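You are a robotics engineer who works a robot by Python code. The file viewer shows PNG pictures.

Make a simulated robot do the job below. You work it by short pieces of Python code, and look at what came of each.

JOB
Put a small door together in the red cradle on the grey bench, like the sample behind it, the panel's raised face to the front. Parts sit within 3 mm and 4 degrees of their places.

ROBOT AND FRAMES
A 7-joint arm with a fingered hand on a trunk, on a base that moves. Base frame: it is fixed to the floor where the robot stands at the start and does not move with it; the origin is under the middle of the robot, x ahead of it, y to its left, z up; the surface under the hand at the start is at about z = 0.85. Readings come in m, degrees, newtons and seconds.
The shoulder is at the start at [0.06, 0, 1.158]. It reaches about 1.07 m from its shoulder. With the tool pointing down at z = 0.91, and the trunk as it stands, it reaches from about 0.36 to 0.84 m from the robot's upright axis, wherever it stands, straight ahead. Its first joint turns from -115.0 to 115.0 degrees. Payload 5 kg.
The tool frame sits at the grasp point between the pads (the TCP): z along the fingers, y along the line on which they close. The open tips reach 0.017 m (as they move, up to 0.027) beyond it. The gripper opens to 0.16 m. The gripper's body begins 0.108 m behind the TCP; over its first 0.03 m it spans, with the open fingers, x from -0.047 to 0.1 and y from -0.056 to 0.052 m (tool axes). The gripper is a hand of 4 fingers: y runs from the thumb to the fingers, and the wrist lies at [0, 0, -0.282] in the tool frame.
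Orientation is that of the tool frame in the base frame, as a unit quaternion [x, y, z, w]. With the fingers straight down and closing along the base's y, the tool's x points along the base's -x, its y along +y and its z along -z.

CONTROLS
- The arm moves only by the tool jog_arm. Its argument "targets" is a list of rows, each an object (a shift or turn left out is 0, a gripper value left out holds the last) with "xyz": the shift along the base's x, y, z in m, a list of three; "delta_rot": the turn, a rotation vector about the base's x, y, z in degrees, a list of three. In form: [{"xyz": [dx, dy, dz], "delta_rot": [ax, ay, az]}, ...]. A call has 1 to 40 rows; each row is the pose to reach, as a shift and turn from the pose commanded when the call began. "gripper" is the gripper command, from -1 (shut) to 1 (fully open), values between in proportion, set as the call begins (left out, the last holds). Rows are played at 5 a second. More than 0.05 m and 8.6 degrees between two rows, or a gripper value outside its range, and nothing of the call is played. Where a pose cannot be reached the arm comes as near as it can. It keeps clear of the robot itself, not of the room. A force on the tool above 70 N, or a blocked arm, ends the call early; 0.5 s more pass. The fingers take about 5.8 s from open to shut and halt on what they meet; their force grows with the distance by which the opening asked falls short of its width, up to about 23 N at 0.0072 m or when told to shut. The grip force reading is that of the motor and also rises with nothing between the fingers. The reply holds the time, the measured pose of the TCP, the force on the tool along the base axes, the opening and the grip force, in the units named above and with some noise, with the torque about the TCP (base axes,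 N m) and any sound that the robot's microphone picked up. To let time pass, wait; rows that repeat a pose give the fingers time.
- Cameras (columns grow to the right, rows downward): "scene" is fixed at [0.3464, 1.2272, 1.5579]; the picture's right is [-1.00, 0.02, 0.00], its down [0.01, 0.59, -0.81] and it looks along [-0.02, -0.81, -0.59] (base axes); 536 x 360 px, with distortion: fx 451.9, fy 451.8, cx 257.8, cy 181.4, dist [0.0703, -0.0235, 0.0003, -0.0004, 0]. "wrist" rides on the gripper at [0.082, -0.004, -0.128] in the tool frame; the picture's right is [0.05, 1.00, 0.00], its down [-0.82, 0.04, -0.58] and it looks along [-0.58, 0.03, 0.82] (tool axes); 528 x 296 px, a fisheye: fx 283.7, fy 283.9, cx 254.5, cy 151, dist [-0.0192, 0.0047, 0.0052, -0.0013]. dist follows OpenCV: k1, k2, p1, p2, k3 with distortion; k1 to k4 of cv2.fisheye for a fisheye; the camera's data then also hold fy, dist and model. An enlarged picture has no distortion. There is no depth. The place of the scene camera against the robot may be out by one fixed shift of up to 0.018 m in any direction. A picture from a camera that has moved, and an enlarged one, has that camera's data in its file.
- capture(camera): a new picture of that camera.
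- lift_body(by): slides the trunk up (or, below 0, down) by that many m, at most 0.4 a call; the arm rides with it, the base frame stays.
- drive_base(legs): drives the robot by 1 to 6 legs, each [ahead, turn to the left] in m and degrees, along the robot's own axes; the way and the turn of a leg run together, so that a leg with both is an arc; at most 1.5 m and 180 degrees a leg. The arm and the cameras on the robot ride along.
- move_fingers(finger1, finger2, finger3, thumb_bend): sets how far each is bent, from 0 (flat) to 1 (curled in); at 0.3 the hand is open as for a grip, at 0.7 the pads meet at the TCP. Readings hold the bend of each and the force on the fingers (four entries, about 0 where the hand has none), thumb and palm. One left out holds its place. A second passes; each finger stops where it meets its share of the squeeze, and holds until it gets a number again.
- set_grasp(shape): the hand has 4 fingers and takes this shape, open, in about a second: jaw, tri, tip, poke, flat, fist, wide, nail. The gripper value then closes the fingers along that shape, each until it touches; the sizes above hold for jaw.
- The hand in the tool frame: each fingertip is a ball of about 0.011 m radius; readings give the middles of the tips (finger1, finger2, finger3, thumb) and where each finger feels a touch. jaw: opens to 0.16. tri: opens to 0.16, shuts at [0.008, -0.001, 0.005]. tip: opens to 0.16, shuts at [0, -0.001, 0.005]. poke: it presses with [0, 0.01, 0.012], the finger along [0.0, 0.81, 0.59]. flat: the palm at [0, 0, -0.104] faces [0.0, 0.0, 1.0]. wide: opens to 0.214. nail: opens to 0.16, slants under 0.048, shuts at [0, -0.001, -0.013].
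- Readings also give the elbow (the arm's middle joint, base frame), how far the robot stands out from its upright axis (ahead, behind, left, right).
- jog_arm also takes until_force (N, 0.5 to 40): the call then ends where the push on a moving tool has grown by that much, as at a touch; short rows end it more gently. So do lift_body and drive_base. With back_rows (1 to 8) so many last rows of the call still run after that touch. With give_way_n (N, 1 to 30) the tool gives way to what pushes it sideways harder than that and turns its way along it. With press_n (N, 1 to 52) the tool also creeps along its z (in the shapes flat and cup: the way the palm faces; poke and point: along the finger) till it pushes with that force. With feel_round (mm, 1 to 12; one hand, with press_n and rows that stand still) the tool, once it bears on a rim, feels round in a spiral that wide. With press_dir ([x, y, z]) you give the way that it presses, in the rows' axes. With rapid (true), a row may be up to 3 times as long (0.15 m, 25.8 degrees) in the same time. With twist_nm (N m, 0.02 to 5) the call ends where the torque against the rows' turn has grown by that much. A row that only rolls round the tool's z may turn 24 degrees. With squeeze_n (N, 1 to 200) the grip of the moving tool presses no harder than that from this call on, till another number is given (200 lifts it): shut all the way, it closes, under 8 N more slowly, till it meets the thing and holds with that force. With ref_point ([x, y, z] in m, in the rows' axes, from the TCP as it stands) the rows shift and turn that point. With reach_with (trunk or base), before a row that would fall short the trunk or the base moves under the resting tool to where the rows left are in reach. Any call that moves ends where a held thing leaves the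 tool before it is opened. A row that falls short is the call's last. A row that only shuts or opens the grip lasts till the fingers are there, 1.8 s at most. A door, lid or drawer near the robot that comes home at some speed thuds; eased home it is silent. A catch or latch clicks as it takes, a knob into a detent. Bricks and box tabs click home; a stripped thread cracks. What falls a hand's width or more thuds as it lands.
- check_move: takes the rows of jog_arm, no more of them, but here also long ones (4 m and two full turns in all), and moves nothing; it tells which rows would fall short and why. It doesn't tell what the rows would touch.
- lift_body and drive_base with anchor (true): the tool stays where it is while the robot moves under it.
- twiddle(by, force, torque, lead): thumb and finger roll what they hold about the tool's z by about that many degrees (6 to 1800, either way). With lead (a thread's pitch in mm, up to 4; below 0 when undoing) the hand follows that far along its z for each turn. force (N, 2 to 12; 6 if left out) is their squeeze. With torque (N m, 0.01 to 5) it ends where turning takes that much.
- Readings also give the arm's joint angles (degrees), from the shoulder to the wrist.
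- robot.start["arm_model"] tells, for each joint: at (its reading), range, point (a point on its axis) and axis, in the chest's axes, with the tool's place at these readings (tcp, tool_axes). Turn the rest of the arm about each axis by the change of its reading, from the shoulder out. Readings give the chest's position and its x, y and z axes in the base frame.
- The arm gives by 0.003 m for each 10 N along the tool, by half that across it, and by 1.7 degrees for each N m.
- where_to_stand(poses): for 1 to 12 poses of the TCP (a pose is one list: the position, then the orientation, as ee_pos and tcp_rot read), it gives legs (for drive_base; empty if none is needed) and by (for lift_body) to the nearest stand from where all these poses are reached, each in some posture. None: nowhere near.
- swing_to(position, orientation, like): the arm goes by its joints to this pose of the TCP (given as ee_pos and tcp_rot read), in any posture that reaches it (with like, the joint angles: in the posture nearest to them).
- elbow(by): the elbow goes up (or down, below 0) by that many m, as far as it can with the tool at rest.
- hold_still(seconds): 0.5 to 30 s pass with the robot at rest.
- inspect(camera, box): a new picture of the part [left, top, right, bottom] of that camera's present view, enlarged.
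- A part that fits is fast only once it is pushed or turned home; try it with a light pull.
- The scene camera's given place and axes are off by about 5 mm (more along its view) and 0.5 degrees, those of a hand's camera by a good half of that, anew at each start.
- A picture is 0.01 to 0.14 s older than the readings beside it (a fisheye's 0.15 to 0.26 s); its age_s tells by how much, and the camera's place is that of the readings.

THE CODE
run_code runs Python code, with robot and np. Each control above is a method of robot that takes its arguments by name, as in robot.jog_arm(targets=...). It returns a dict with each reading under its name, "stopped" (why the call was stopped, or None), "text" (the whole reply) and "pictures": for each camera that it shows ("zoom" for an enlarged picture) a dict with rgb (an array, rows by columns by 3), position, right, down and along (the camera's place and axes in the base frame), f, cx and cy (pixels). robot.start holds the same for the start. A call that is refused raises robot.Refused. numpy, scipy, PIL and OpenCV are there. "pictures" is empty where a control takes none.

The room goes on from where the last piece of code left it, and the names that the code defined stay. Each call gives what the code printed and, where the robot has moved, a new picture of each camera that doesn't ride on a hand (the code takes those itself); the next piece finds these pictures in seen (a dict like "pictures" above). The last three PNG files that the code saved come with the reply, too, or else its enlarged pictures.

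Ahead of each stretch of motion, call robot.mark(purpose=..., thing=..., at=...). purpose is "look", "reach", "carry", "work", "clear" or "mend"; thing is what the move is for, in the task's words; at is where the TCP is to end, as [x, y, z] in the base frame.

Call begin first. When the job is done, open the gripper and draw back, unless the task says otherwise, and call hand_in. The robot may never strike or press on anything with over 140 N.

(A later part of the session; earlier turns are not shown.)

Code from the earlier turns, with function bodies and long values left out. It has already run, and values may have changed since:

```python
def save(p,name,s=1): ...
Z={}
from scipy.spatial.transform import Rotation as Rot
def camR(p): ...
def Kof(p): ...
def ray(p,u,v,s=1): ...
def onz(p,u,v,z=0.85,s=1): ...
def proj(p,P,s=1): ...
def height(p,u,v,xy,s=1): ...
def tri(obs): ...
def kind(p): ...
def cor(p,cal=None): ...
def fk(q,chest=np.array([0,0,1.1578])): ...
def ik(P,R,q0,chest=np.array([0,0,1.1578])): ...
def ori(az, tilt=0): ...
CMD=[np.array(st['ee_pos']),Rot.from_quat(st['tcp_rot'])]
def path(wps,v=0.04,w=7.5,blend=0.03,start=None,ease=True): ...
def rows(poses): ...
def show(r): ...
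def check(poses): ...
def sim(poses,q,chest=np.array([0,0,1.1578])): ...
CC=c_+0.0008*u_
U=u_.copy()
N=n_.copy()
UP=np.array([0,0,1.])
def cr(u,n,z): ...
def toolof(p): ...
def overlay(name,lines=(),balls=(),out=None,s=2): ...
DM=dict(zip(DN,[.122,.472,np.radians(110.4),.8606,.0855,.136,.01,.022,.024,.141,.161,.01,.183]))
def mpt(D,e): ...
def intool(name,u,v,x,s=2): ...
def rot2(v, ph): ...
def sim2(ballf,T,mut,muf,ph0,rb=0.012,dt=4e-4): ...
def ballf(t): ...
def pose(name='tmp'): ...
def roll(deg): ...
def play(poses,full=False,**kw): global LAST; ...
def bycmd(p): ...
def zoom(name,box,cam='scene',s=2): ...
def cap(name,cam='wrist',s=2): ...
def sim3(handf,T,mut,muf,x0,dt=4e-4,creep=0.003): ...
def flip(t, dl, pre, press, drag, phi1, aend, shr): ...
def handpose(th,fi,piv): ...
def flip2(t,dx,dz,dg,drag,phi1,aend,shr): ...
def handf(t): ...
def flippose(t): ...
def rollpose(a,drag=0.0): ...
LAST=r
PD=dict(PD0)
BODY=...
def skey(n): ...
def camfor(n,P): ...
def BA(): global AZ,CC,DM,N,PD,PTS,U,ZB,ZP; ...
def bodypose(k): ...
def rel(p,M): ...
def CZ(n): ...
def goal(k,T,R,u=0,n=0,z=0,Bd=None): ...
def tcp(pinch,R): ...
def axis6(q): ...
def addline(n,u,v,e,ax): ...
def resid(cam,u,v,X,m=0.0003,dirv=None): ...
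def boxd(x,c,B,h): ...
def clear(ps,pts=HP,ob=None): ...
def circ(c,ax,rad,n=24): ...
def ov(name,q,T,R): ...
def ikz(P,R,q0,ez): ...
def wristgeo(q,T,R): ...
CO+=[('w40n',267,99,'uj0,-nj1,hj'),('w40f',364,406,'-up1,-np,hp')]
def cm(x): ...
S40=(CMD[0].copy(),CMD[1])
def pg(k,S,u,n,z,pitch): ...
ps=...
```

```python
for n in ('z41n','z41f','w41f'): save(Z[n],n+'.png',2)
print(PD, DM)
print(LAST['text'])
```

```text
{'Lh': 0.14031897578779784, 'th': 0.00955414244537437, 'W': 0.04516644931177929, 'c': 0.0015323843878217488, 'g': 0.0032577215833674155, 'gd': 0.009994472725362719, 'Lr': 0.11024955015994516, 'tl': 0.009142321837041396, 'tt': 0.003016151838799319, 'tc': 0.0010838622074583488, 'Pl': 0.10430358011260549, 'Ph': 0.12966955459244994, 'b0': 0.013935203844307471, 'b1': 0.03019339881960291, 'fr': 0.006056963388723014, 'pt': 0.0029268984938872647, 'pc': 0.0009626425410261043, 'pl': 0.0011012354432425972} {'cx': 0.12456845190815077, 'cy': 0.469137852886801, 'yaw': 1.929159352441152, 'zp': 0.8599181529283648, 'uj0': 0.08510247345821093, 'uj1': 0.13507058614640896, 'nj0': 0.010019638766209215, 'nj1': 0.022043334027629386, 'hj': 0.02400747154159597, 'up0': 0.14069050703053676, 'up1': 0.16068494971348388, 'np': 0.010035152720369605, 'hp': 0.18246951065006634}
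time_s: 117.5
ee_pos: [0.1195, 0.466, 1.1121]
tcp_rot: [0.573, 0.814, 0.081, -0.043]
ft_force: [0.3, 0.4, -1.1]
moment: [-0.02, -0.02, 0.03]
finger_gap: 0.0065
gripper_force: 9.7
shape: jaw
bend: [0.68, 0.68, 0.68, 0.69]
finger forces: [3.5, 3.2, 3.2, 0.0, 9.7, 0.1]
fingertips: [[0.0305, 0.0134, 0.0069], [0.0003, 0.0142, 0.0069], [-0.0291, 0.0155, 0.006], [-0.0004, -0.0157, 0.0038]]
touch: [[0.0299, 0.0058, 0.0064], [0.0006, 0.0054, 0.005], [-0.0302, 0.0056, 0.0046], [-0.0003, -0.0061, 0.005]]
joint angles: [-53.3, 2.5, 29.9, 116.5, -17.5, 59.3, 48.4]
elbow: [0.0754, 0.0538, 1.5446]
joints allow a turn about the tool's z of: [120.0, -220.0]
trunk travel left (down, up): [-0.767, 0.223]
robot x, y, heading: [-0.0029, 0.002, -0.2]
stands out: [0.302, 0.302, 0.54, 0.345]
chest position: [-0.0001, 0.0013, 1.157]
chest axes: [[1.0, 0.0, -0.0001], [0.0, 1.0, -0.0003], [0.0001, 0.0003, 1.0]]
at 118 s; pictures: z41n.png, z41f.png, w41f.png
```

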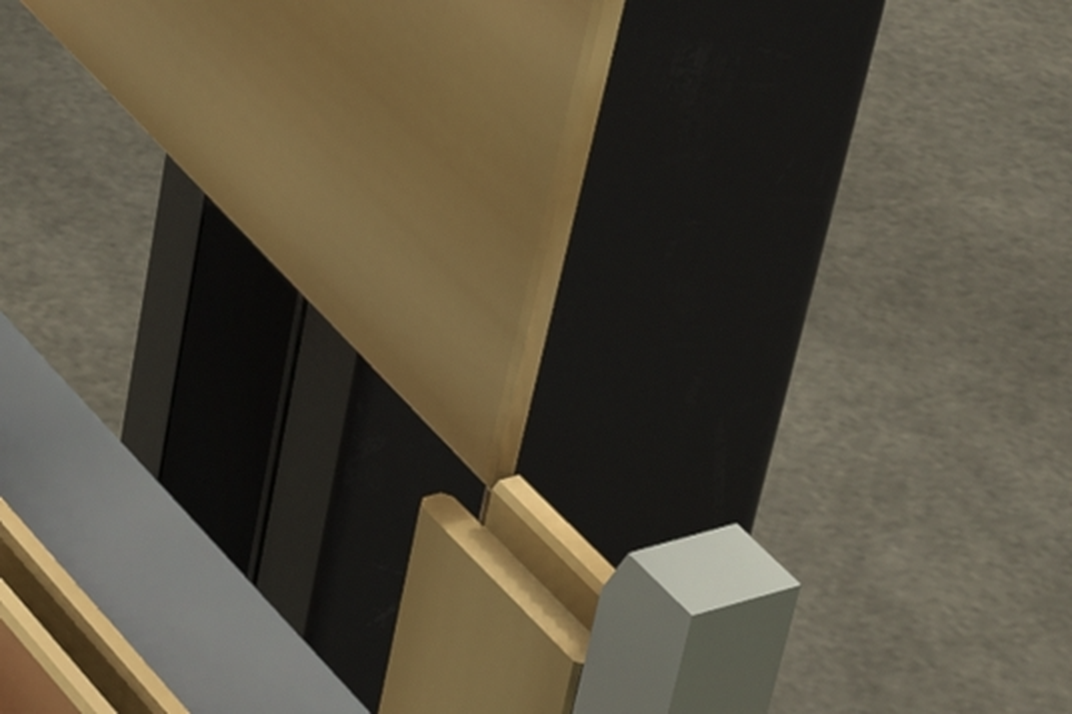

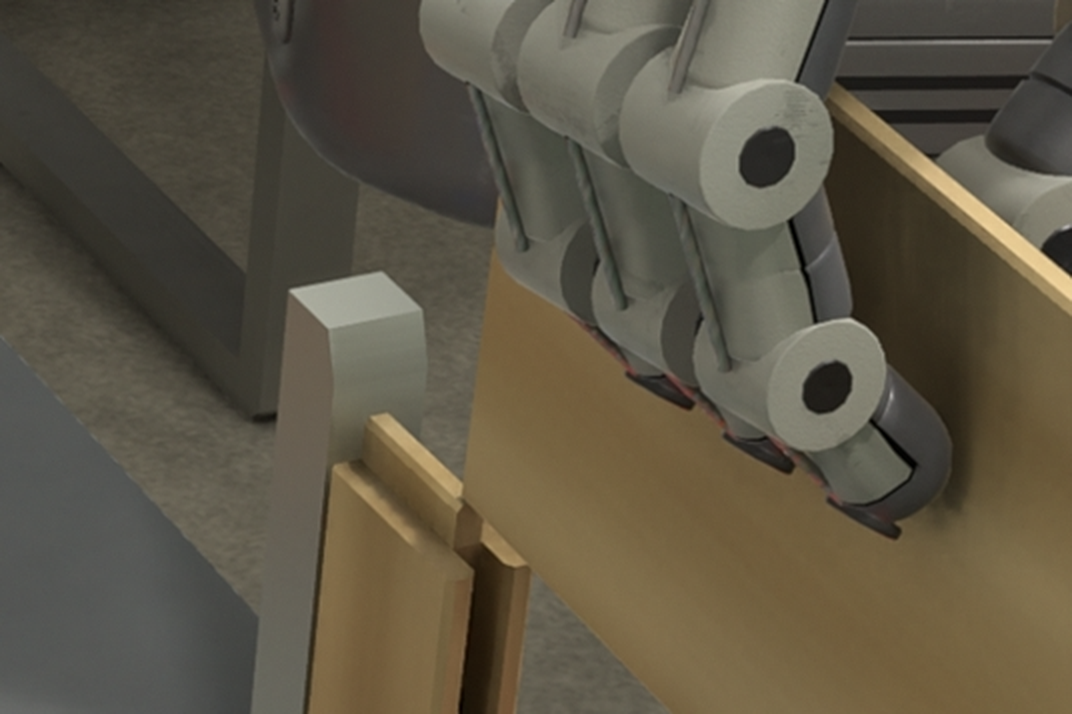

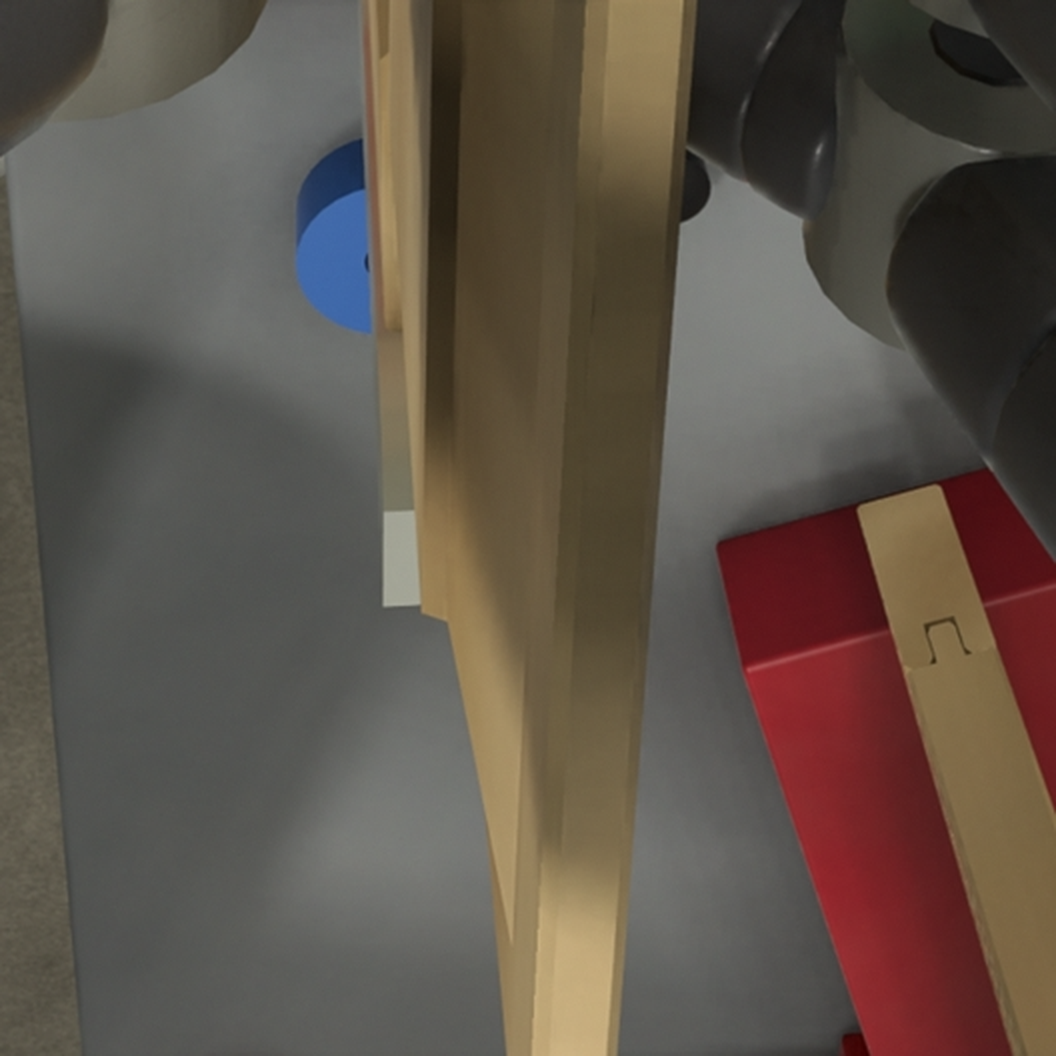

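```python
w=[pg('p40',S40,.0007,.0001,.1635,-1.4),pg('p40',S40,.0006,.0001,.159,0),pg('p40',S40,.0004,.0001,.146,0)]
robot.mark(purpose='carry',thing='panel',at=[float(x) for x in pg('p40',S40,.0003,.0001,.0352,0)[0]])
ps=path(w,v=0.003,w=1.0,blend=0.001); print(len(ps))
r=play(ps,until_force=3)
zoom('z43n',[345,160,440,223]);zoom('z43f',[295,105,385,165]);zoom('z43',[270,40,500,260])
```

```text
9
{'stopped': None, 'time_s': 119.7, 'ee_pos': [0.1228, 0.4676, 1.0948], 'tcp_rot': [0.573, 0.813, 0.087, -0.05], 'ft_force': [-0.1, 1.3, -0.5], 'moment': [-0.15, -0.03, 0.0], 'finger_gap': 0.0062, 'gripper_force': 10.3, 'bend': [0.68, 0.68, 0.69, 0.69], 'finger forces': [3.4, 2.7, 3.4, 0.1, 9.8, 0.0], 'fingertips': [[0.0294, 0.0135, 0.0059], [0.0003, 0.0135, 0.0051], [-0.0295, 0.0141, 0.0059], [0.0004, -0.0167, 0.0053]], 'joint angles': [-53.1, 3.2, 29.8, 118.8, -15.9, 54.7, 49.5], 'elbow': [0.0768, 0.0606, 1.5424], 'chest position': [-0.0002, 0.0014, 1.157]}
cmd [0.1221 0.4654 1.0942] meas-cmd [-0.43  1.1   0.32 -0.21 -0.19  0.07]
at 120 s; pictures: scene, z43n.png, z43f.png, z43.png
```

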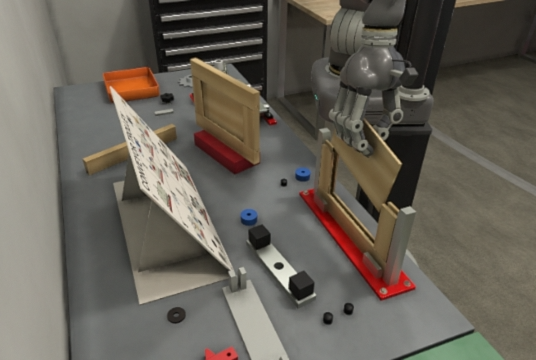

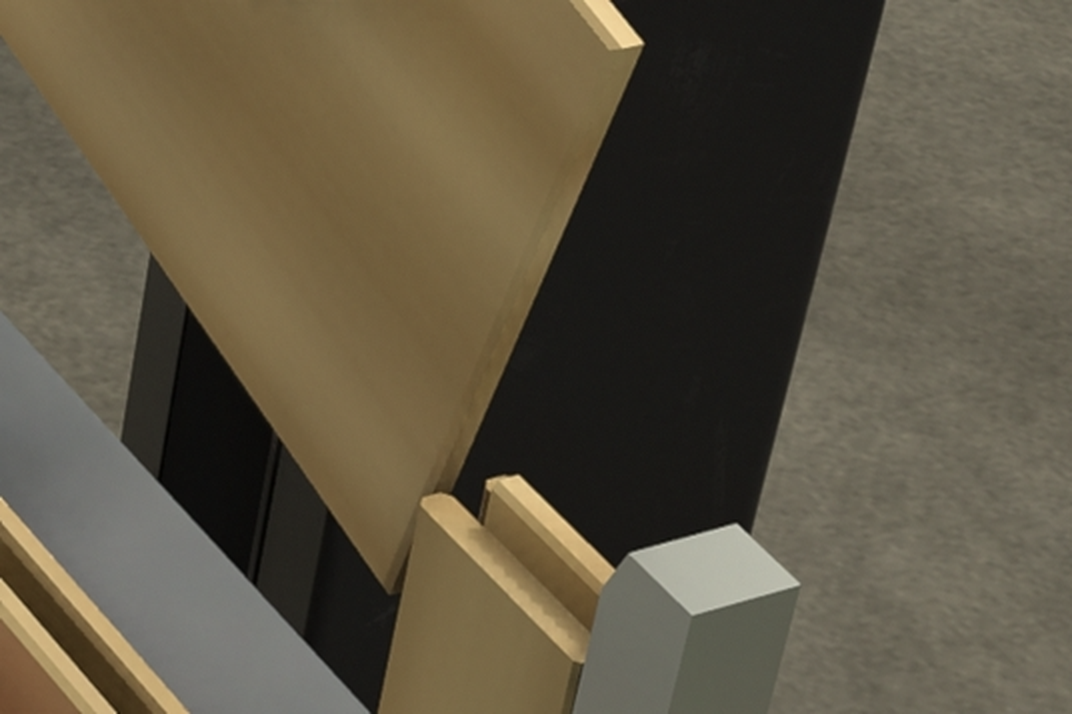

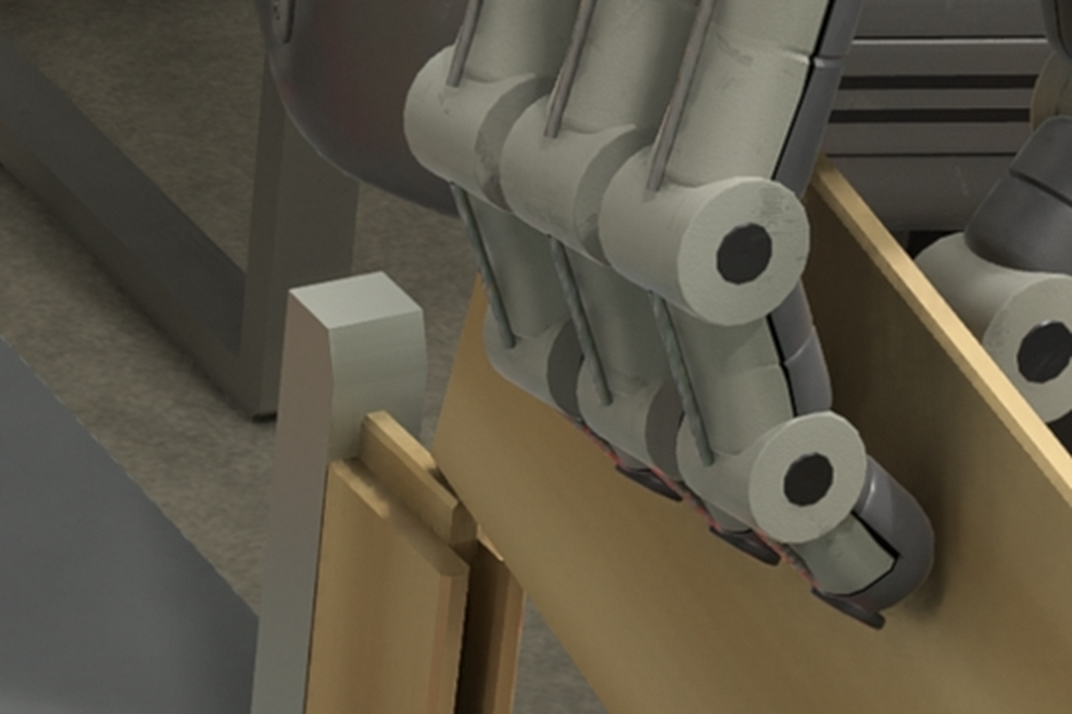

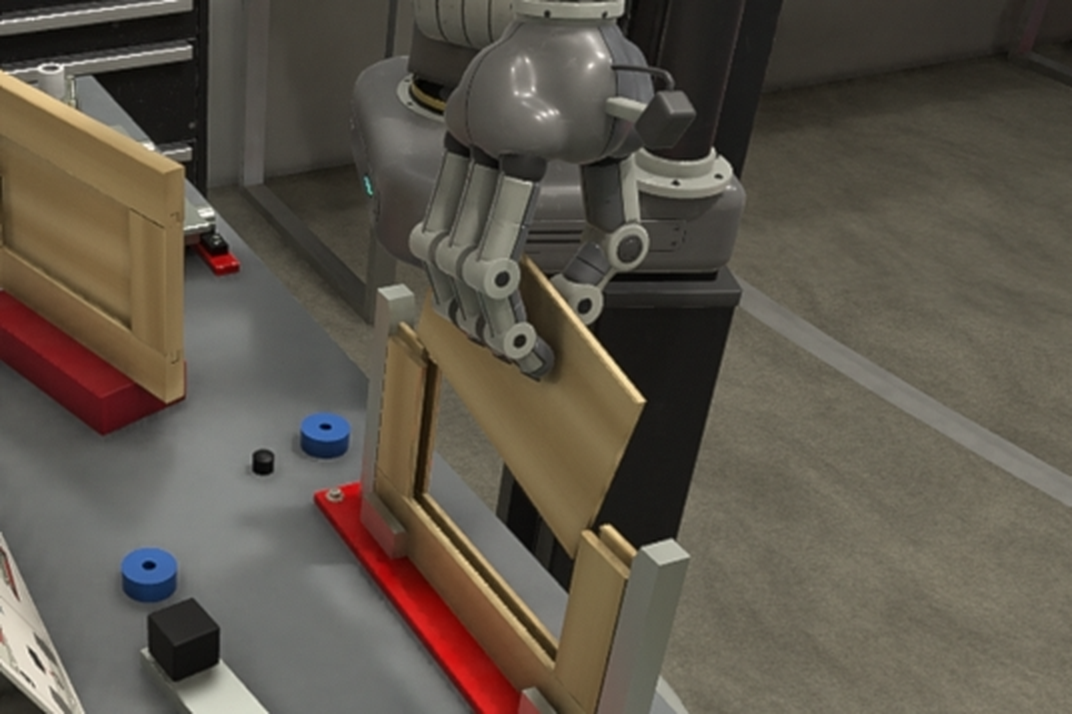

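```python
print(LAST['text'])
S43=(CMD[0].copy(),CMD[1])
cap('w43'); zoom('w43n',[200,0,300,100],'wrist'); zoom('w43f',[190,190,300,296],'wrist')
for k in ('w41n','w41f','w40n','w40f','z41t','z40t'): print(k,Z[k]['f'],Z[k]['cx'],Z[k]['cy'],Z[k]['rgb'].shape)
for k in ('s23','s24','r30','r31','r36'): print(k,rel(*bodypose(k)),BODY[k]['obs'])
```

```text
time_s: 119.7
ee_pos: [0.1228, 0.4676, 1.0948]
tcp_rot: [0.573, 0.813, 0.087, -0.05]
ft_force: [-0.1, 1.3, -0.5]
moment: [-0.15, -0.03, 0.0]
finger_gap: 0.0062
gripper_force: 10.3
shape: jaw
bend: [0.68, 0.68, 0.69, 0.69]
finger forces: [3.4, 2.7, 3.4, 0.1, 9.8, 0.0]
fingertips: [[0.0294, 0.0135, 0.0059], [0.0003, 0.0135, 0.0051], [-0.0295, 0.0141, 0.0059], [0.0004, -0.0167, 0.0053]]
touch: [[0.0303, 0.0056, 0.0058], [0.0003, 0.0053, 0.0065], [-0.0295, 0.0044, 0.0048], [-0.0005, -0.0072, 0.0043]]
joint angles: [-53.1, 3.2, 29.8, 118.8, -15.9, 54.7, 49.5]
elbow: [0.0768, 0.0606, 1.5424]
joints allow a turn about the tool's z of: [120.0, -220.0]
trunk travel left (down, up): [-0.767, 0.223]
robot x, y, heading: [-0.0029, 0.002, -0.2]
stands out: [0.302, 0.302, 0.538, 0.345]
chest position: [-0.0002, 0.0014, 1.157]
chest axes: [[1.0, 0.0, 0.0], [0.0, 1.0, -0.0004], [0.0, 0.0004, 1.0]]
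w41n 1064.7 239.7 644.4 (528, 528, 3)
w41f 1110.2 261.5 -121.6 (528, 528, 3)
w40n 1064.7 239.7 644.4 (528, 528, 3)
w40f 1110.2 261.5 -182.4 (528, 528, 3)
z41t 2699.5 -545.1 424.9 (357, 536, 3)
z40t 2699.5 -545.1 424.9 (357, 536, 3)
s23 (array([  5.32,  -0.91, 202.73]), array([0.09, 1.11, 0.8 ])) [('z23n', 533, 211, 'Lh,th,W-c'), ('z23n', 646, 181, 'Lh,-th,W-c'), ('z23n', 560, 250, 'Lh,g,W-gd'), ('z23n', 599, 240, 'Lh,-g,W-gd'), ('z23n', 486, 457, 'Lh,th-.001,0'), ('z23n', 582, 431, 'Lh,-th+.001,0'), ('z23f', 436, 177, '-Lh,th,W-c'), ('z23f', 418, 385, '-Lh,th,.001'), ('z23f', 521, 152, '-Lh,-th+c,W'), ('w23_end', 441, 929, '-Lh,-th,W-c'), ('w23_end', 652, 921, '-Lh,th,W-c'), ('w23_end', 457, 946, '-Lh,-th+c,W'), ('w23_end', 635, 940, '-Lh,th-c,W'), ('w23_end', 579, 833, '-Lh,g,W-gd'), ('w23_n', 344, 2, '.06,-th,W-c', 0), ('w23_n', 856, 2, '.06,th,W-c', 0), ('w23_n', 360, 1053, '.02,-th,W-c', 0), ('w23_n', 764, 1053, '.02,th,W-c', 0)]
s24 (array([-0.21, -0.78, 32.47]), array([-1.14,  0.35,  0.05])) [('w24_end', 439, 928, '-Lh,-th,W-c'), ('w24_end', 650, 924, '-Lh,th,W-c'), ('w24_end', 455, 944, '-Lh,-th+c,W'), ('w24_end', 577, 834, '-Lh,g,W-gd'), ('w24_end', 424, 2, '-.05,-th,W-c', 0), ('w24_end', 728, 2, '-.05,th,W-c', 0), ('z24f', 481, 272, '-Lh,th,W-c'), ('z24f', 458, 443, '-Lh,th,.001'), ('z24f', 558, 247, '-Lh,-th+c,W'), ('z24n', 280, 3, '.04,th,W-c', 0), ('z24n', 646, 409, '.13,th,W-c', 0), ('z24n', 240, 172, '.04,th,.001', 0), ('z24n', 600, 602, '.13,th,.001', 0), ('z24n', 675, 303, '.12,-th+c,W', 0)]
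r30 (array([-131.99,   -1.06,   80.3 ]), array([ 0.67, -0.02, -1.49])) [('w30_f', 352, 57, 'W-c,-th,0'), ('w30_f', 749, 80, 'W-c,th,0'), ('w30_f', 386, 43, 'W,-th+c,0'), ('w30_f', 723, 63, 'W,th-c,0'), ('w30_f', 598, 150, 'W-gd,g,0'), ('w30_f', 329, 500, '.001,-th,.01', 2), ('w30_b', 281, 579, 'W-c,-th,Lr'), ('w30_b', 752, 571, 'W-c,th,Lr'), ('w30_b', 322, 593, 'W,-th+c,Lr'), ('w30_b', 723, 584, 'W,th-c,Lr'), ('w30_b', 576, 503, 'W-gd,g,Lr'), ('w30_b', 453, 711, 'W-gd,-tt+tc,Lr+tl'), ('w30_b', 542, 709, 'W-gd,tt-tc,Lr+tl'), ('w30_b', 257, 200, '.001,-th,Lr-.005', 2), ('z30c', 453, 659, 'W-c,th,0'), ('z30c', 464, 666, 'W,th-c,0'), ('z30c', 534, 645, 'W,-th+c,0'), ('z30c', 399, 92, '.0005,th-.0005,Lr'), ('z30c', 435, 44, '0,tt-tc,Lr+tl'), ('z30c', 453, 41, '0,-tt+tc,Lr+tl')]
r31 (array([-140.05,    0.55,   45.74]), array([-0.92, -0.1 ,  1.52])) [('w31_f', 386, 267, 'W-c,-th,0'), ('w31_f', 715, 286, 'W-c,th,0'), ('w31_f', 688, 1000, 'W-c,th,.04', 2), ('w31_f', 375, 1000, 'W-c,-th,.04', 2), ('z31c', 430, 42, '.0005,th-.0005,Lr'), ('z31c', 479, 591, 'W-c,th,0'), ('z31c', 554, 79, 'W-gd,tt-tc,Lr+tl')]
r36 (array([133.79,   2.64,  76.44]), array([-0.5 , -0.33, -0.77])) [('w36', 396, 557, '-W+c,-th,Lr'), ('w36', 622, 563, '-W+c,th,Lr'), ('w36', 413, 575, '-W,-th+c,Lr'), ('w36', 606, 579, '-W,th-c,Lr'), ('w36', 415, 193, '0,-th+.001,Lr'), ('w36', 589, 199, '0,th-.001,Lr'), ('w36', 486, 121, '0,-tt+tc,Lr+tl'), ('w36', 527, 122, '0,tt-tc,Lr+tl'), ('w36', 491, 410, '-W+gd,-tt+tc,Lr+tl'), ('w36', 538, 412, '-W+gd,tt-tc,Lr+tl'), ('w36', 408, 976, '-W,-th+c,0'), ('w36', 513, 976, '-W,th-c,0'), ('z36b', 443, 95, '-W+c,th,Lr'), ('z36b', 346, 550, '-W+c,th,0'), ('z36b', 587, 242, '0,th-.001,Lr'), ('z36b', 671, 220, '0,-th+.001,Lr'), ('z36b', 480, 702, '0,th-.001,0'), ('z36b', 512, 77, '-W+gd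,tt-tc,Lr+tl')]
at 120 s; pictures: w43.png, w43n.png, w43f.png
```

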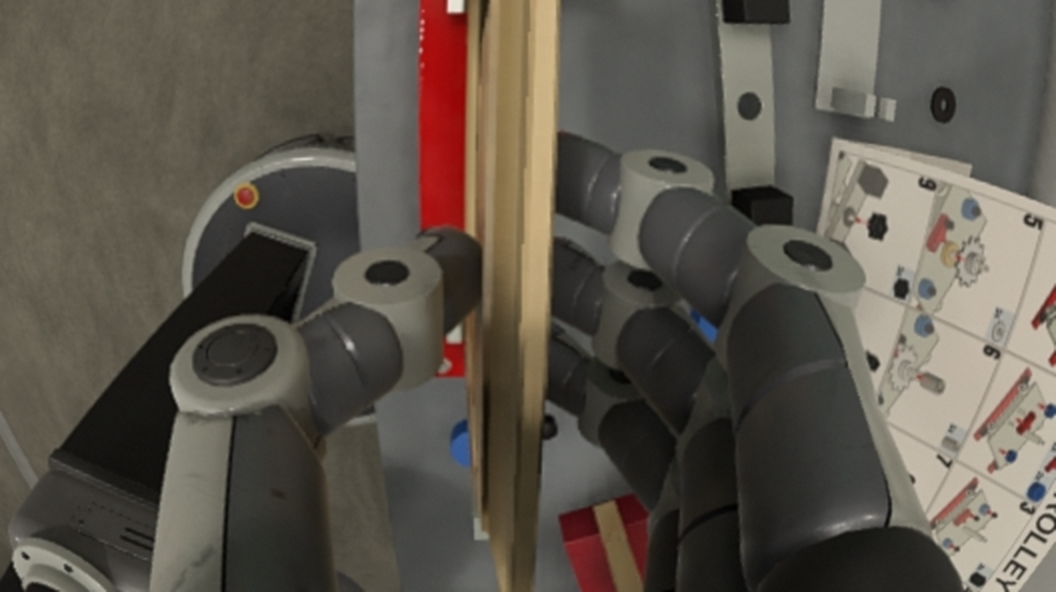

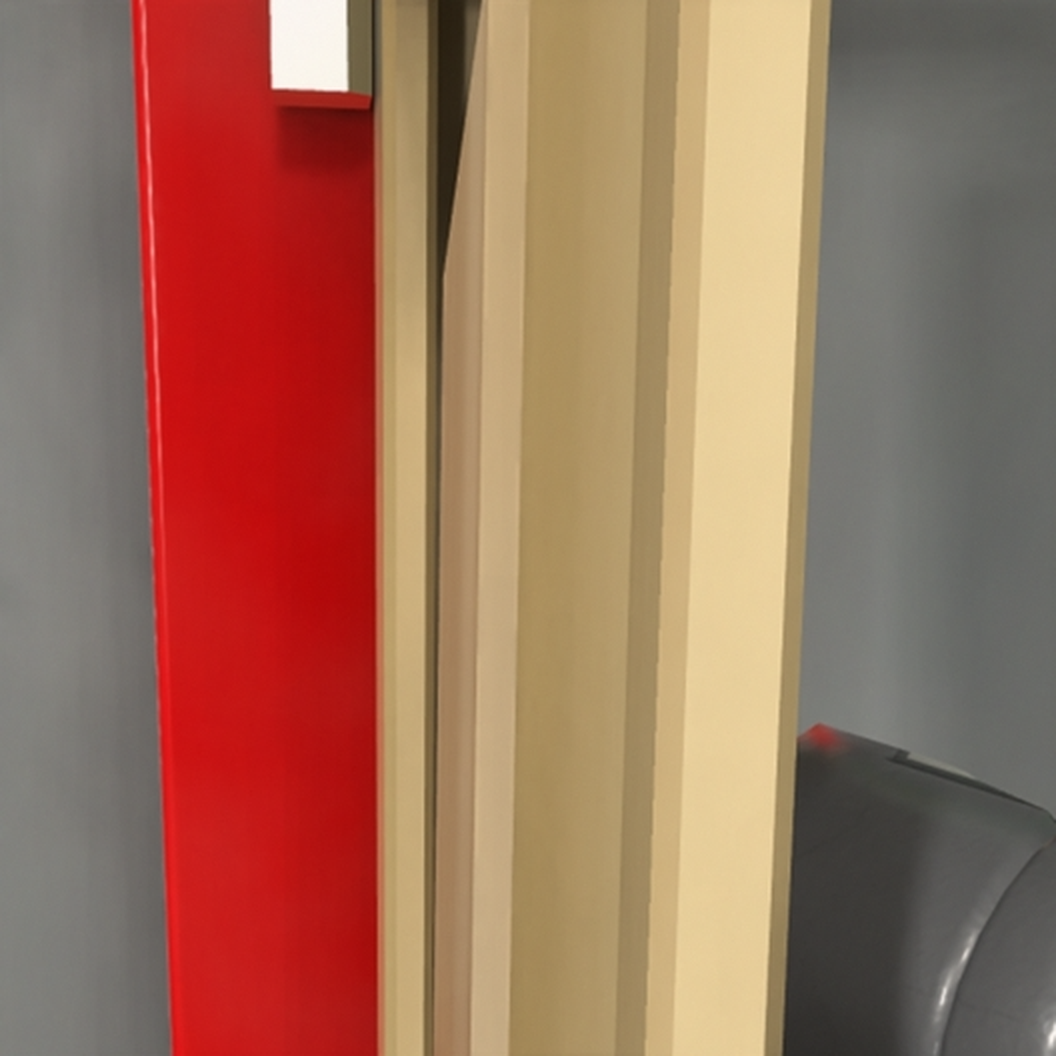

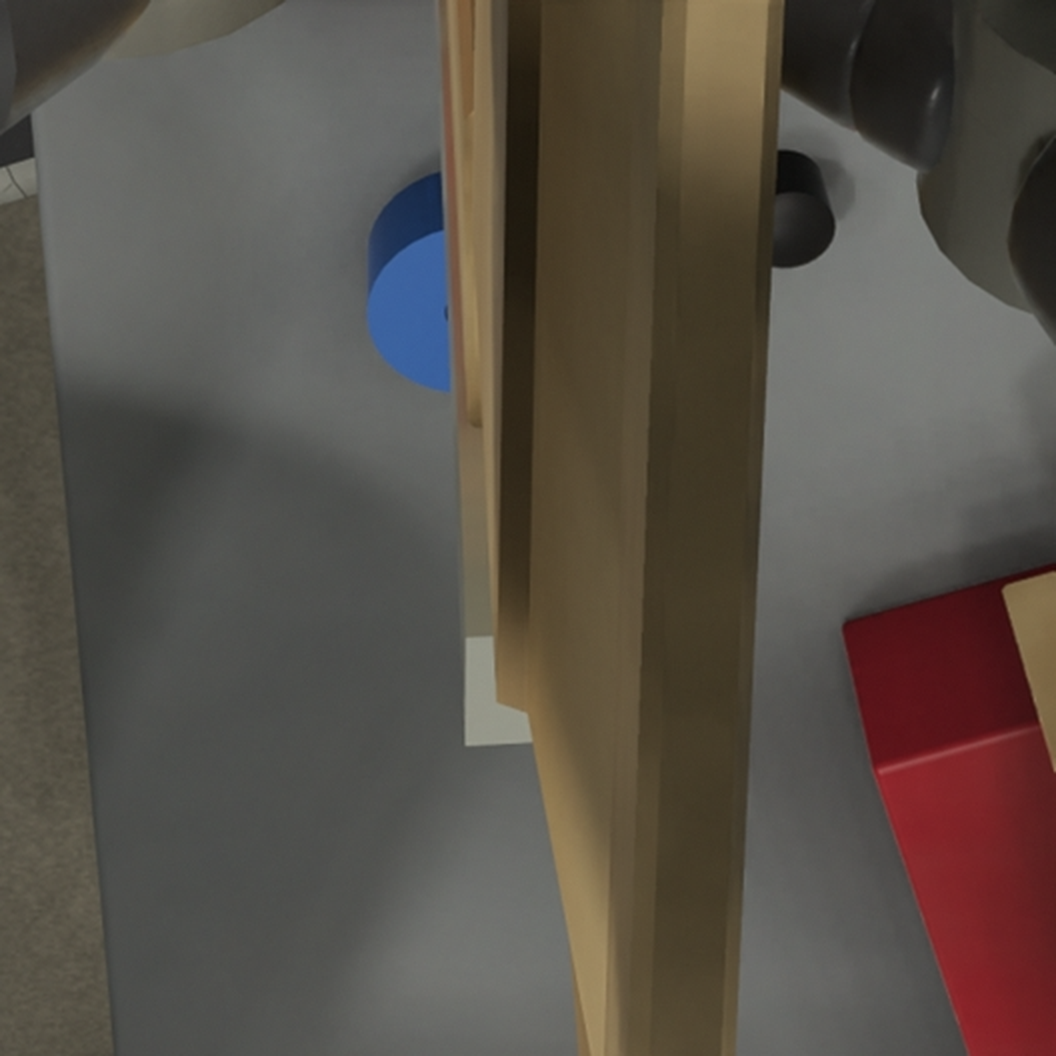

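```python
from PIL import Image, ImageDraw
def crops(items,name,s=8,half=30):
    ims=[]
    for n,u,v in items:
        im=Image.fromarray(Z[n]['rgb'].astype(np.uint8)); x0=int(u/2)-half; y0=int(v/2)-half
        c=im.crop((x0,y0,x0+2*half,y0+2*half)).resize((2*half*s,2*half*s),Image.BICUBIC); d=ImageDraw.Draw(c)
        for x in range((x0*2//20+1)*20,(x0+2*half)*2,20):
            X=(x/2-x0)*s; d.line([(X,0),(X,8)],fill='cyan'); d.text((X-8,10),str(x),fill='cyan'); d.line([(X,2*half*s-8),(X,2*half*s)],fill='cyan')
        for y in range((y0*2//20+1)*20,(y0+2*half)*2,20):
            Y=(y/2-y0)*s; d.line([(0,Y),(8,Y)],fill='cyan'); d.text((10,Y-5),str(y),fill='cyan')
        d.text((2*half*s-50,2*half*s-25),n,fill='yellow'); ims.append(c); print(n,'origin(2x)',x0*2,y0*2,'scale',s/2)
    w=2*half*s; nc=min(3,len(ims)); nr=-(-len(ims)//nc); o=Image.new('RGB',(w*nc,w*nr))
    for i,c in enumerate(ims): o.paste(c,((i%nc)*w,(i//nc)*w))
    o.save(name)
crops([('z41f',450,500),('z43f',450,490),('z43n',490,500),('z41n',490,500),('z43n',390,590),('z43n',620,62)],'c1.png')
CO+=[('w41n',234,57,'uj0,-nj1,hj'),('w41f',382,606,'-up1,-np,hp'),('w43n',272,89,'uj0,-nj1,hj'),('w43f',466,745,'-up1,-np,hp')]
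BODY['p41']=dict(p=cr(0,0,ZP+.164),obs=[('z41t',644,403,'Pl,-pt+pc,Ph'),('z41t',621,409,'Pl,pt-pc,Ph'),('z41f',461,498,'-Pl,pt-pc,0'),('z41n',492,490,'Pl,pt-pc,0'),('w41f',421,612,'-Pl+b1,-pt-fr,Ph-b1')]+[('w41n',)+o[1:] for o in BODY['p40']['obs'] if o[0]=='w40n'])
BODY['p43']=dict(p=cr(-.02,0,ZP+.148),obs=[('z43n',389,593,'Pl,pt-pc,0'),('z43n',643,44,'Pl,-pt+pc,Ph'),('z43n',620,51,'Pl,pt-pc,Ph'),('z43f',431,452,'-Pl,pt-pc,0'),
 ('w43n',710,3,'.07,-pt+pc,Ph',0),('w43n',812,3,'.07,pt-pc,Ph',0),('w43n',831,3,'.07,pt,Ph-pl',0),('w43n',680,3,'.07,-pt,Ph-pl',0),('w43n',444,272,'Pl-b1,-pt-fr,b1'),
 ('w43f',497,701,'-Pl+b1,-pt-fr,Ph-b1'),('w43f',651,1053,'-.09,-pt+pc,Ph',0),('w43f',722,1053,'-.09,pt-pc,Ph',0)])
import io,contextlib
def BAq():
    f=io.StringIO()
    with contextlib.redirect_stdout(f): BA()
    L=f.getvalue().split('\n'); print('\n'.join([l for l in L if not l.startswith('station')]+[l for l in L if l.startswith('station')][-3:]))
BAq(); Bc=np.c_[U,N,UP]
def corners(k):
    p,M=bodypose(k); print(k,rel(p,M),'L',cm(p+M@[PD['Pl'],0,0]),'R',cm(p+M@[-PD['Pl'],0,0]))
for k in ('p40','p41','p43'): corners(k)
```

```text
z41f origin(2x) 390 440 scale 4.0
z43f origin(2x) 390 430 scale 4.0
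z43n origin(2x) 430 440 scale 4.0
z41n origin(2x) 430 440 scale 4.0
z43n origin(2x) 330 530 scale 4.0
z43n origin(2x) 560 2 scale 4.0
chi2 224.8 n 529 par 221 [(2.3, "(('z36b', 480, 702, '0,th-.001,0'), 'r36')"), (2.6, "(('w32_p', 301, 810, '-Pl+pl,-pt,Ph-pl'), 'p0')"), (3.0, "('z_crR', 403, 415, '-uj1,nj1,0')"), (3.0, "(('z36b', 443, 95, '-W+c,th,Lr'), 'r36')")]
{'scene': array([ 0.0049,  0.0037,  0.0097,  0.0014, -0.0043, -0.0011]), 'wrist': array([-0.0006, -0.0019,  0.0007,  0.    ,  0.0007,  0.0003])} 0.8500305989735264
{'cx': 0.1246, 'cy': 0.469, 'yaw': 1.9295, 'zp': 0.8598, 'uj0': 0.085, 'uj1': 0.135, 'nj0': 0.01, 'nj1': 0.0221, 'hj': 0.024, 'up0': 0.1406, 'up1': 0.1606, 'np': 0.01, 'hp': 0.1825} 110.55193762344066
{'Lh': 0.1403, 'th': 0.0096, 'W': 0.0452, 'c': 0.0015, 'g': 0.0033, 'gd': 0.01, 'Lr': 0.1103, 'tl': 0.0091, 'tt': 0.003, 'tc': 0.0011, 'Pl': 0.1042, 'Ph': 0.1295, 'b0': 0.0139, 'b1': 0.0302, 'fr': 0.0061, 'pt': 0.0029, 'pc': 0.001, 'pl': 0.0011}

station [0.1083 0.487  1.1448] [0.7 0.3 0.8] [ 0.04  0.09 -0.07]
station [0.0884 0.5184 1.25  ] [-0.7  0.5 -0. ] [0.11 0.09 0.01]
station [0.0899 0.5147 1.2334] [ 0.3 -0.1  0.9] [ 0.02 -0.03 -0.04]
p40 (array([  1.45,  -1.22, 181.52]), array([ 1.33, -0.62,  0.59])) L [105.7  -2.3 180.4] R [-102.8   -0.1  182.6]
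p41 (array([ -2.44,  -0.91, 162.83]), array([ 0.13, -1.1 , -0.18])) L [101.8  -0.6 160.8] R [-106.6   -1.2  164.8]
p43 (array([-16.61,   0.63, 147.45]), array([ -0.77, -11.3 ,  -0.92])) L [ 85.6   2.4 127. ] R [-118.8   -1.2  167.9]
at 120 s; pictures: c1.png
```

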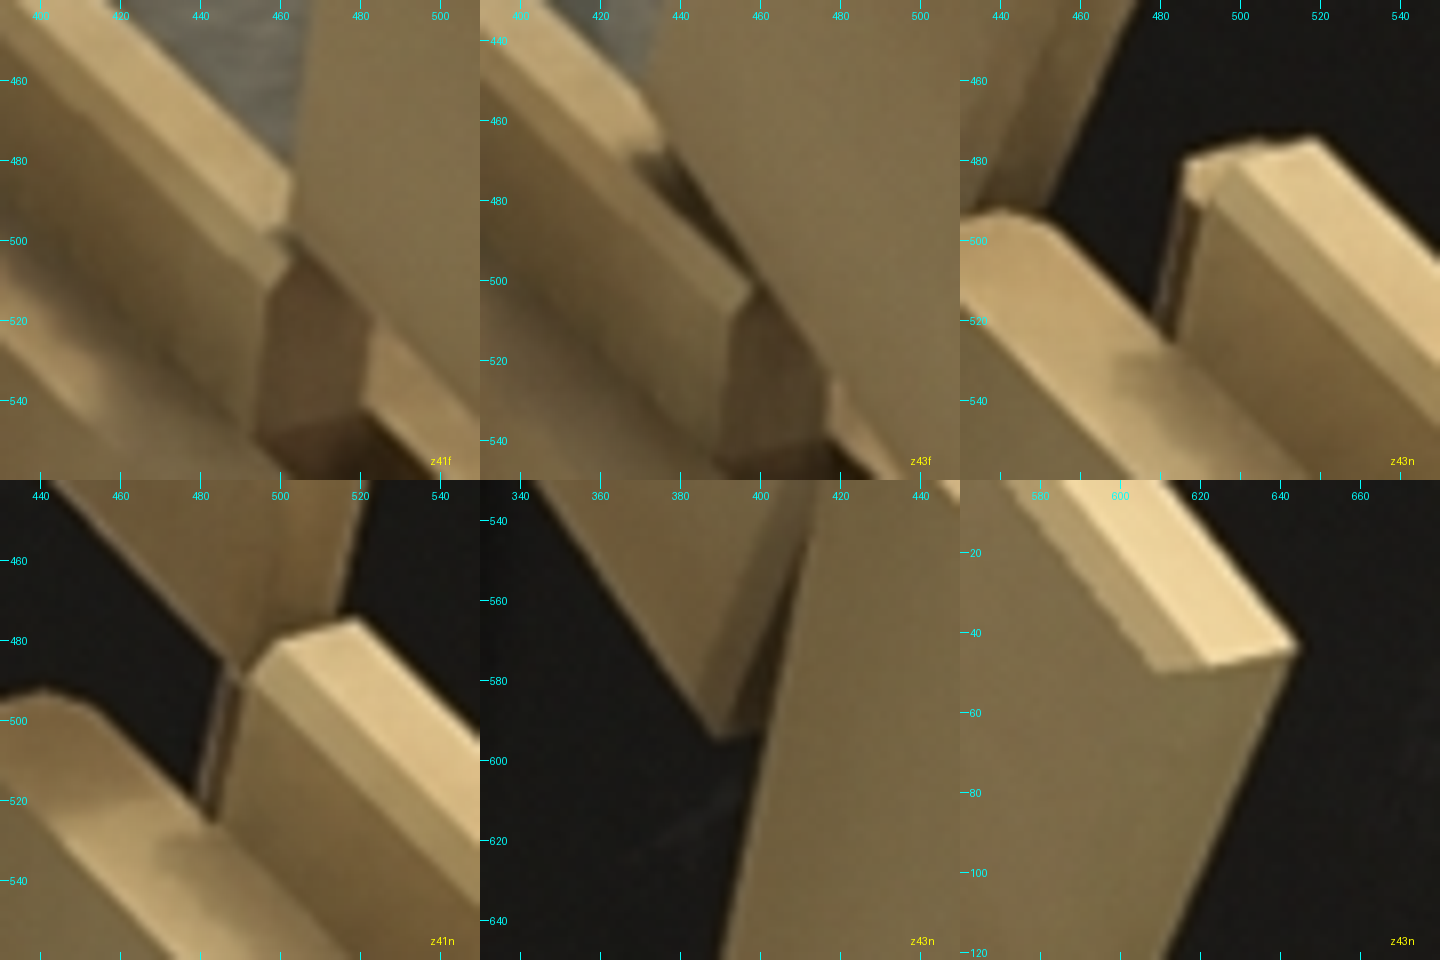

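```python
zt=ZP+PD['W']+PD['Lr']+PD['tl']; print(zt-ZP)
for n,u,v,z,l in [('z41f',464,504,zt,'R tenon inner back (before)'),('z43f',458,502,zt,'R tenon inner back'),('z43f',453,509,zt-.0011,'R tenon chamfer'),('z41f',456,512,zt-.0011,'R ch before'),
   ('z43f',449,546,zt-.0091,'R tenon foot back'),('z43f',476,539,zt-.0091,'R tenon foot front'),('z41f',454,549,zt-.0091,'R foot back before'),('z41f',480,541,zt-.0091,'R foot front before'),
   ('z43f',364,415,zt,'R outer back'),('z43f',381,410,zt,'R outer front'),('z41f',368,418,zt,'R outer back b'),('z41f',385,414,zt,'R outer front b'),
   ('z43n',499,480,zt,'L inner back'),('z43n',519,474,zt,'L inner front'),('z43n',492,489,zt-.0011,'L chamfer back'),('z43n',484,526,zt-.0091,'L foot back')]:
    print(l,cm(onz(CZ(n),u,v,z,2)))
crops([('z41f',370,430),('z43f',370,430),('z43n',600,620),('z43f',490,570),('z41f',490,570),('z43n',640,560)],'c1.png')
```

```text
0.1645806853286753
R tenon inner back (before) [-104.9    1.2  164.6]
R tenon inner back [-105.9    1.9  164.6]
R tenon chamfer [-105.6    3.   163.5]
R ch before [-104.5    3.   163.5]
R tenon foot back [-105.5    3.   155.5]
R tenon foot front [-105.8   -2.9  155.5]
R foot back before [-104.3    2.6  155.5]
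R foot front before [-104.9   -3.2  155.5]
R outer back [-140.3    3.   164.6]
R outer front [-140.8   -0.9  164.6]
R outer back b [-139.     2.9  164.6]
R outer front b [-139.2   -0.9  164.6]
L inner back [103.5   2.  164.6]
L inner front [103.4  -2.  164.6]
L chamfer back [104.    3.4 163.5]
L foot back [103.8   3.3 155.5]
z41f origin(2x) 310 370 scale 4.0
z43f origin(2x) 310 370 scale 4.0
z43n origin(2x) 540 560 scale 4.0
z43f origin(2x) 430 510 scale 4.0
z41f origin(2x) 430 510 scale 4.0
z43n origin(2x) 580 500 scale 4.0
at 120 s; pictures: c1.png
```

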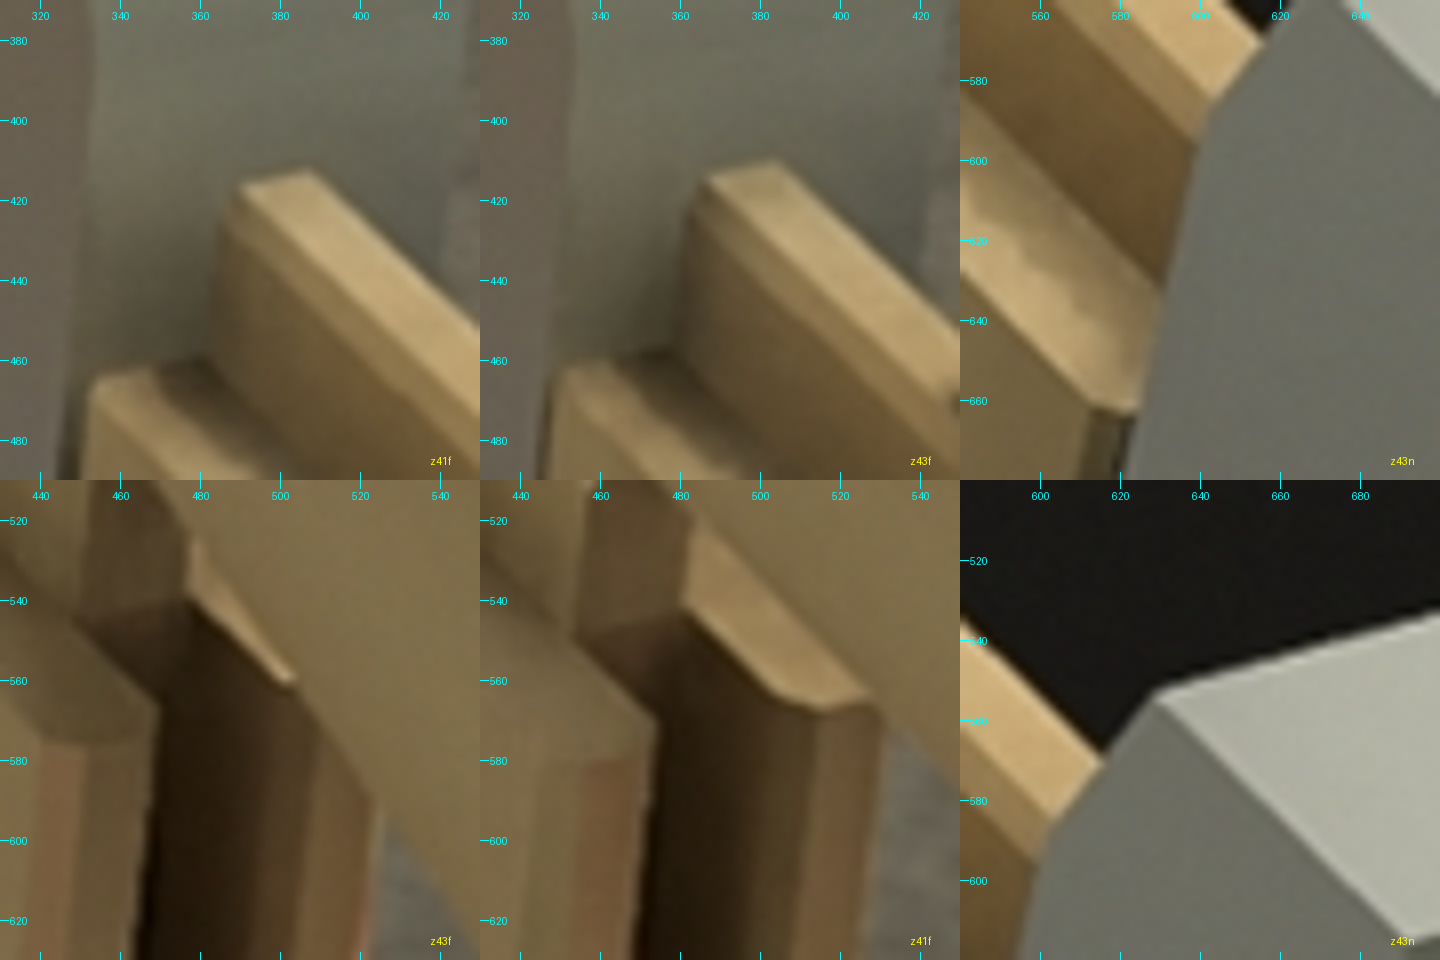

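```python
def inplane(k,S,uL,zL,pitch,dn=0):
    p,M=bodypose(k); L=p+M@[PD['Pl'],0,0]; th=rel(p,M)[1][1]
    dR=Rot.from_rotvec(N*np.radians(pitch-th)); Lg=CC+uL*U+zL*UP+((L-CC)@N+dn)*N
    return Lg+dR.apply(S[0]-L),dR*S[1]
def byR(uL,th,zR=.1668): return inplane('p43',S43,uL,zR-(uL+.1057)*np.tan(np.radians(-th)),th)
w=[byR(.0858,-11.0),byR(.0875,-7),byR(.091,-2.5),byR(.1035,-1.6)]
for a in w: print(cm(a[0]))
ps=path(w,v=0.006,w=1.5,blend=0.0015); print(len(ps)); print(check(ps))
robot.mark(purpose='mend',thing='panel',at=[float(x) for x in w[-1][0]])
r=play(ps); S44=(CMD[0].copy(),CMD[1])
zoom('z44n',[345,160,440,223]);zoom('z44f',[295,105,385,165]);zoom('z44t',[350,110,440,170])
```

```text
[ -2.8  -3.6 236.5]
[ -8.4  -3.6 243.6]
[-12.5  -3.6 250.9]
[ -1.4  -3.6 252. ]
10
every row is in reach
fingertips at the last pose, as now bent (base frame): [[0.125, 0.5, 1.117], [0.134, 0.473, 1.107], [0.144, 0.447, 1.096], [0.105, 0.463, 1.105]]
None
{'stopped': None, 'time_s': 121.9, 'ee_pos': [0.1215, 0.4677, 1.1119], 'tcp_rot': [0.569, 0.802, 0.133, -0.122], 'ft_force': [0.5, -0.7, -0.7], 'moment': [-0.12, 0.0, -0.01], 'finger_gap': 0.0062, 'gripper_force': 10.6, 'bend': [0.68, 0.68, 0.68, 0.69], 'finger forces': [3.7, 2.9, 3.4, 0.0, 9.8, 0.0], 'fingertips': [[0.0294, 0.0135, 0.0059], [0.0003, 0.0135, 0.0051], [-0.0295, 0.0141, 0.0059], [0.0004, -0.0167, 0.0053]], 'joint angles': [-50.5, -3.4, 27.1, 124.5, 1.2, 45.9, 37.8], 'elbow': [0.0556, 0.0222, 1.5455], 'chest position': [-0.0002, 0.0012, 1.157]}
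cmd [0.1218 0.4664 1.1118] meas-cmd [-1.02  0.82 -0.15  0.05 -0.07  0.06]
at 122 s; pictures: scene, z44n.png, z44f.png, z44t.png
```

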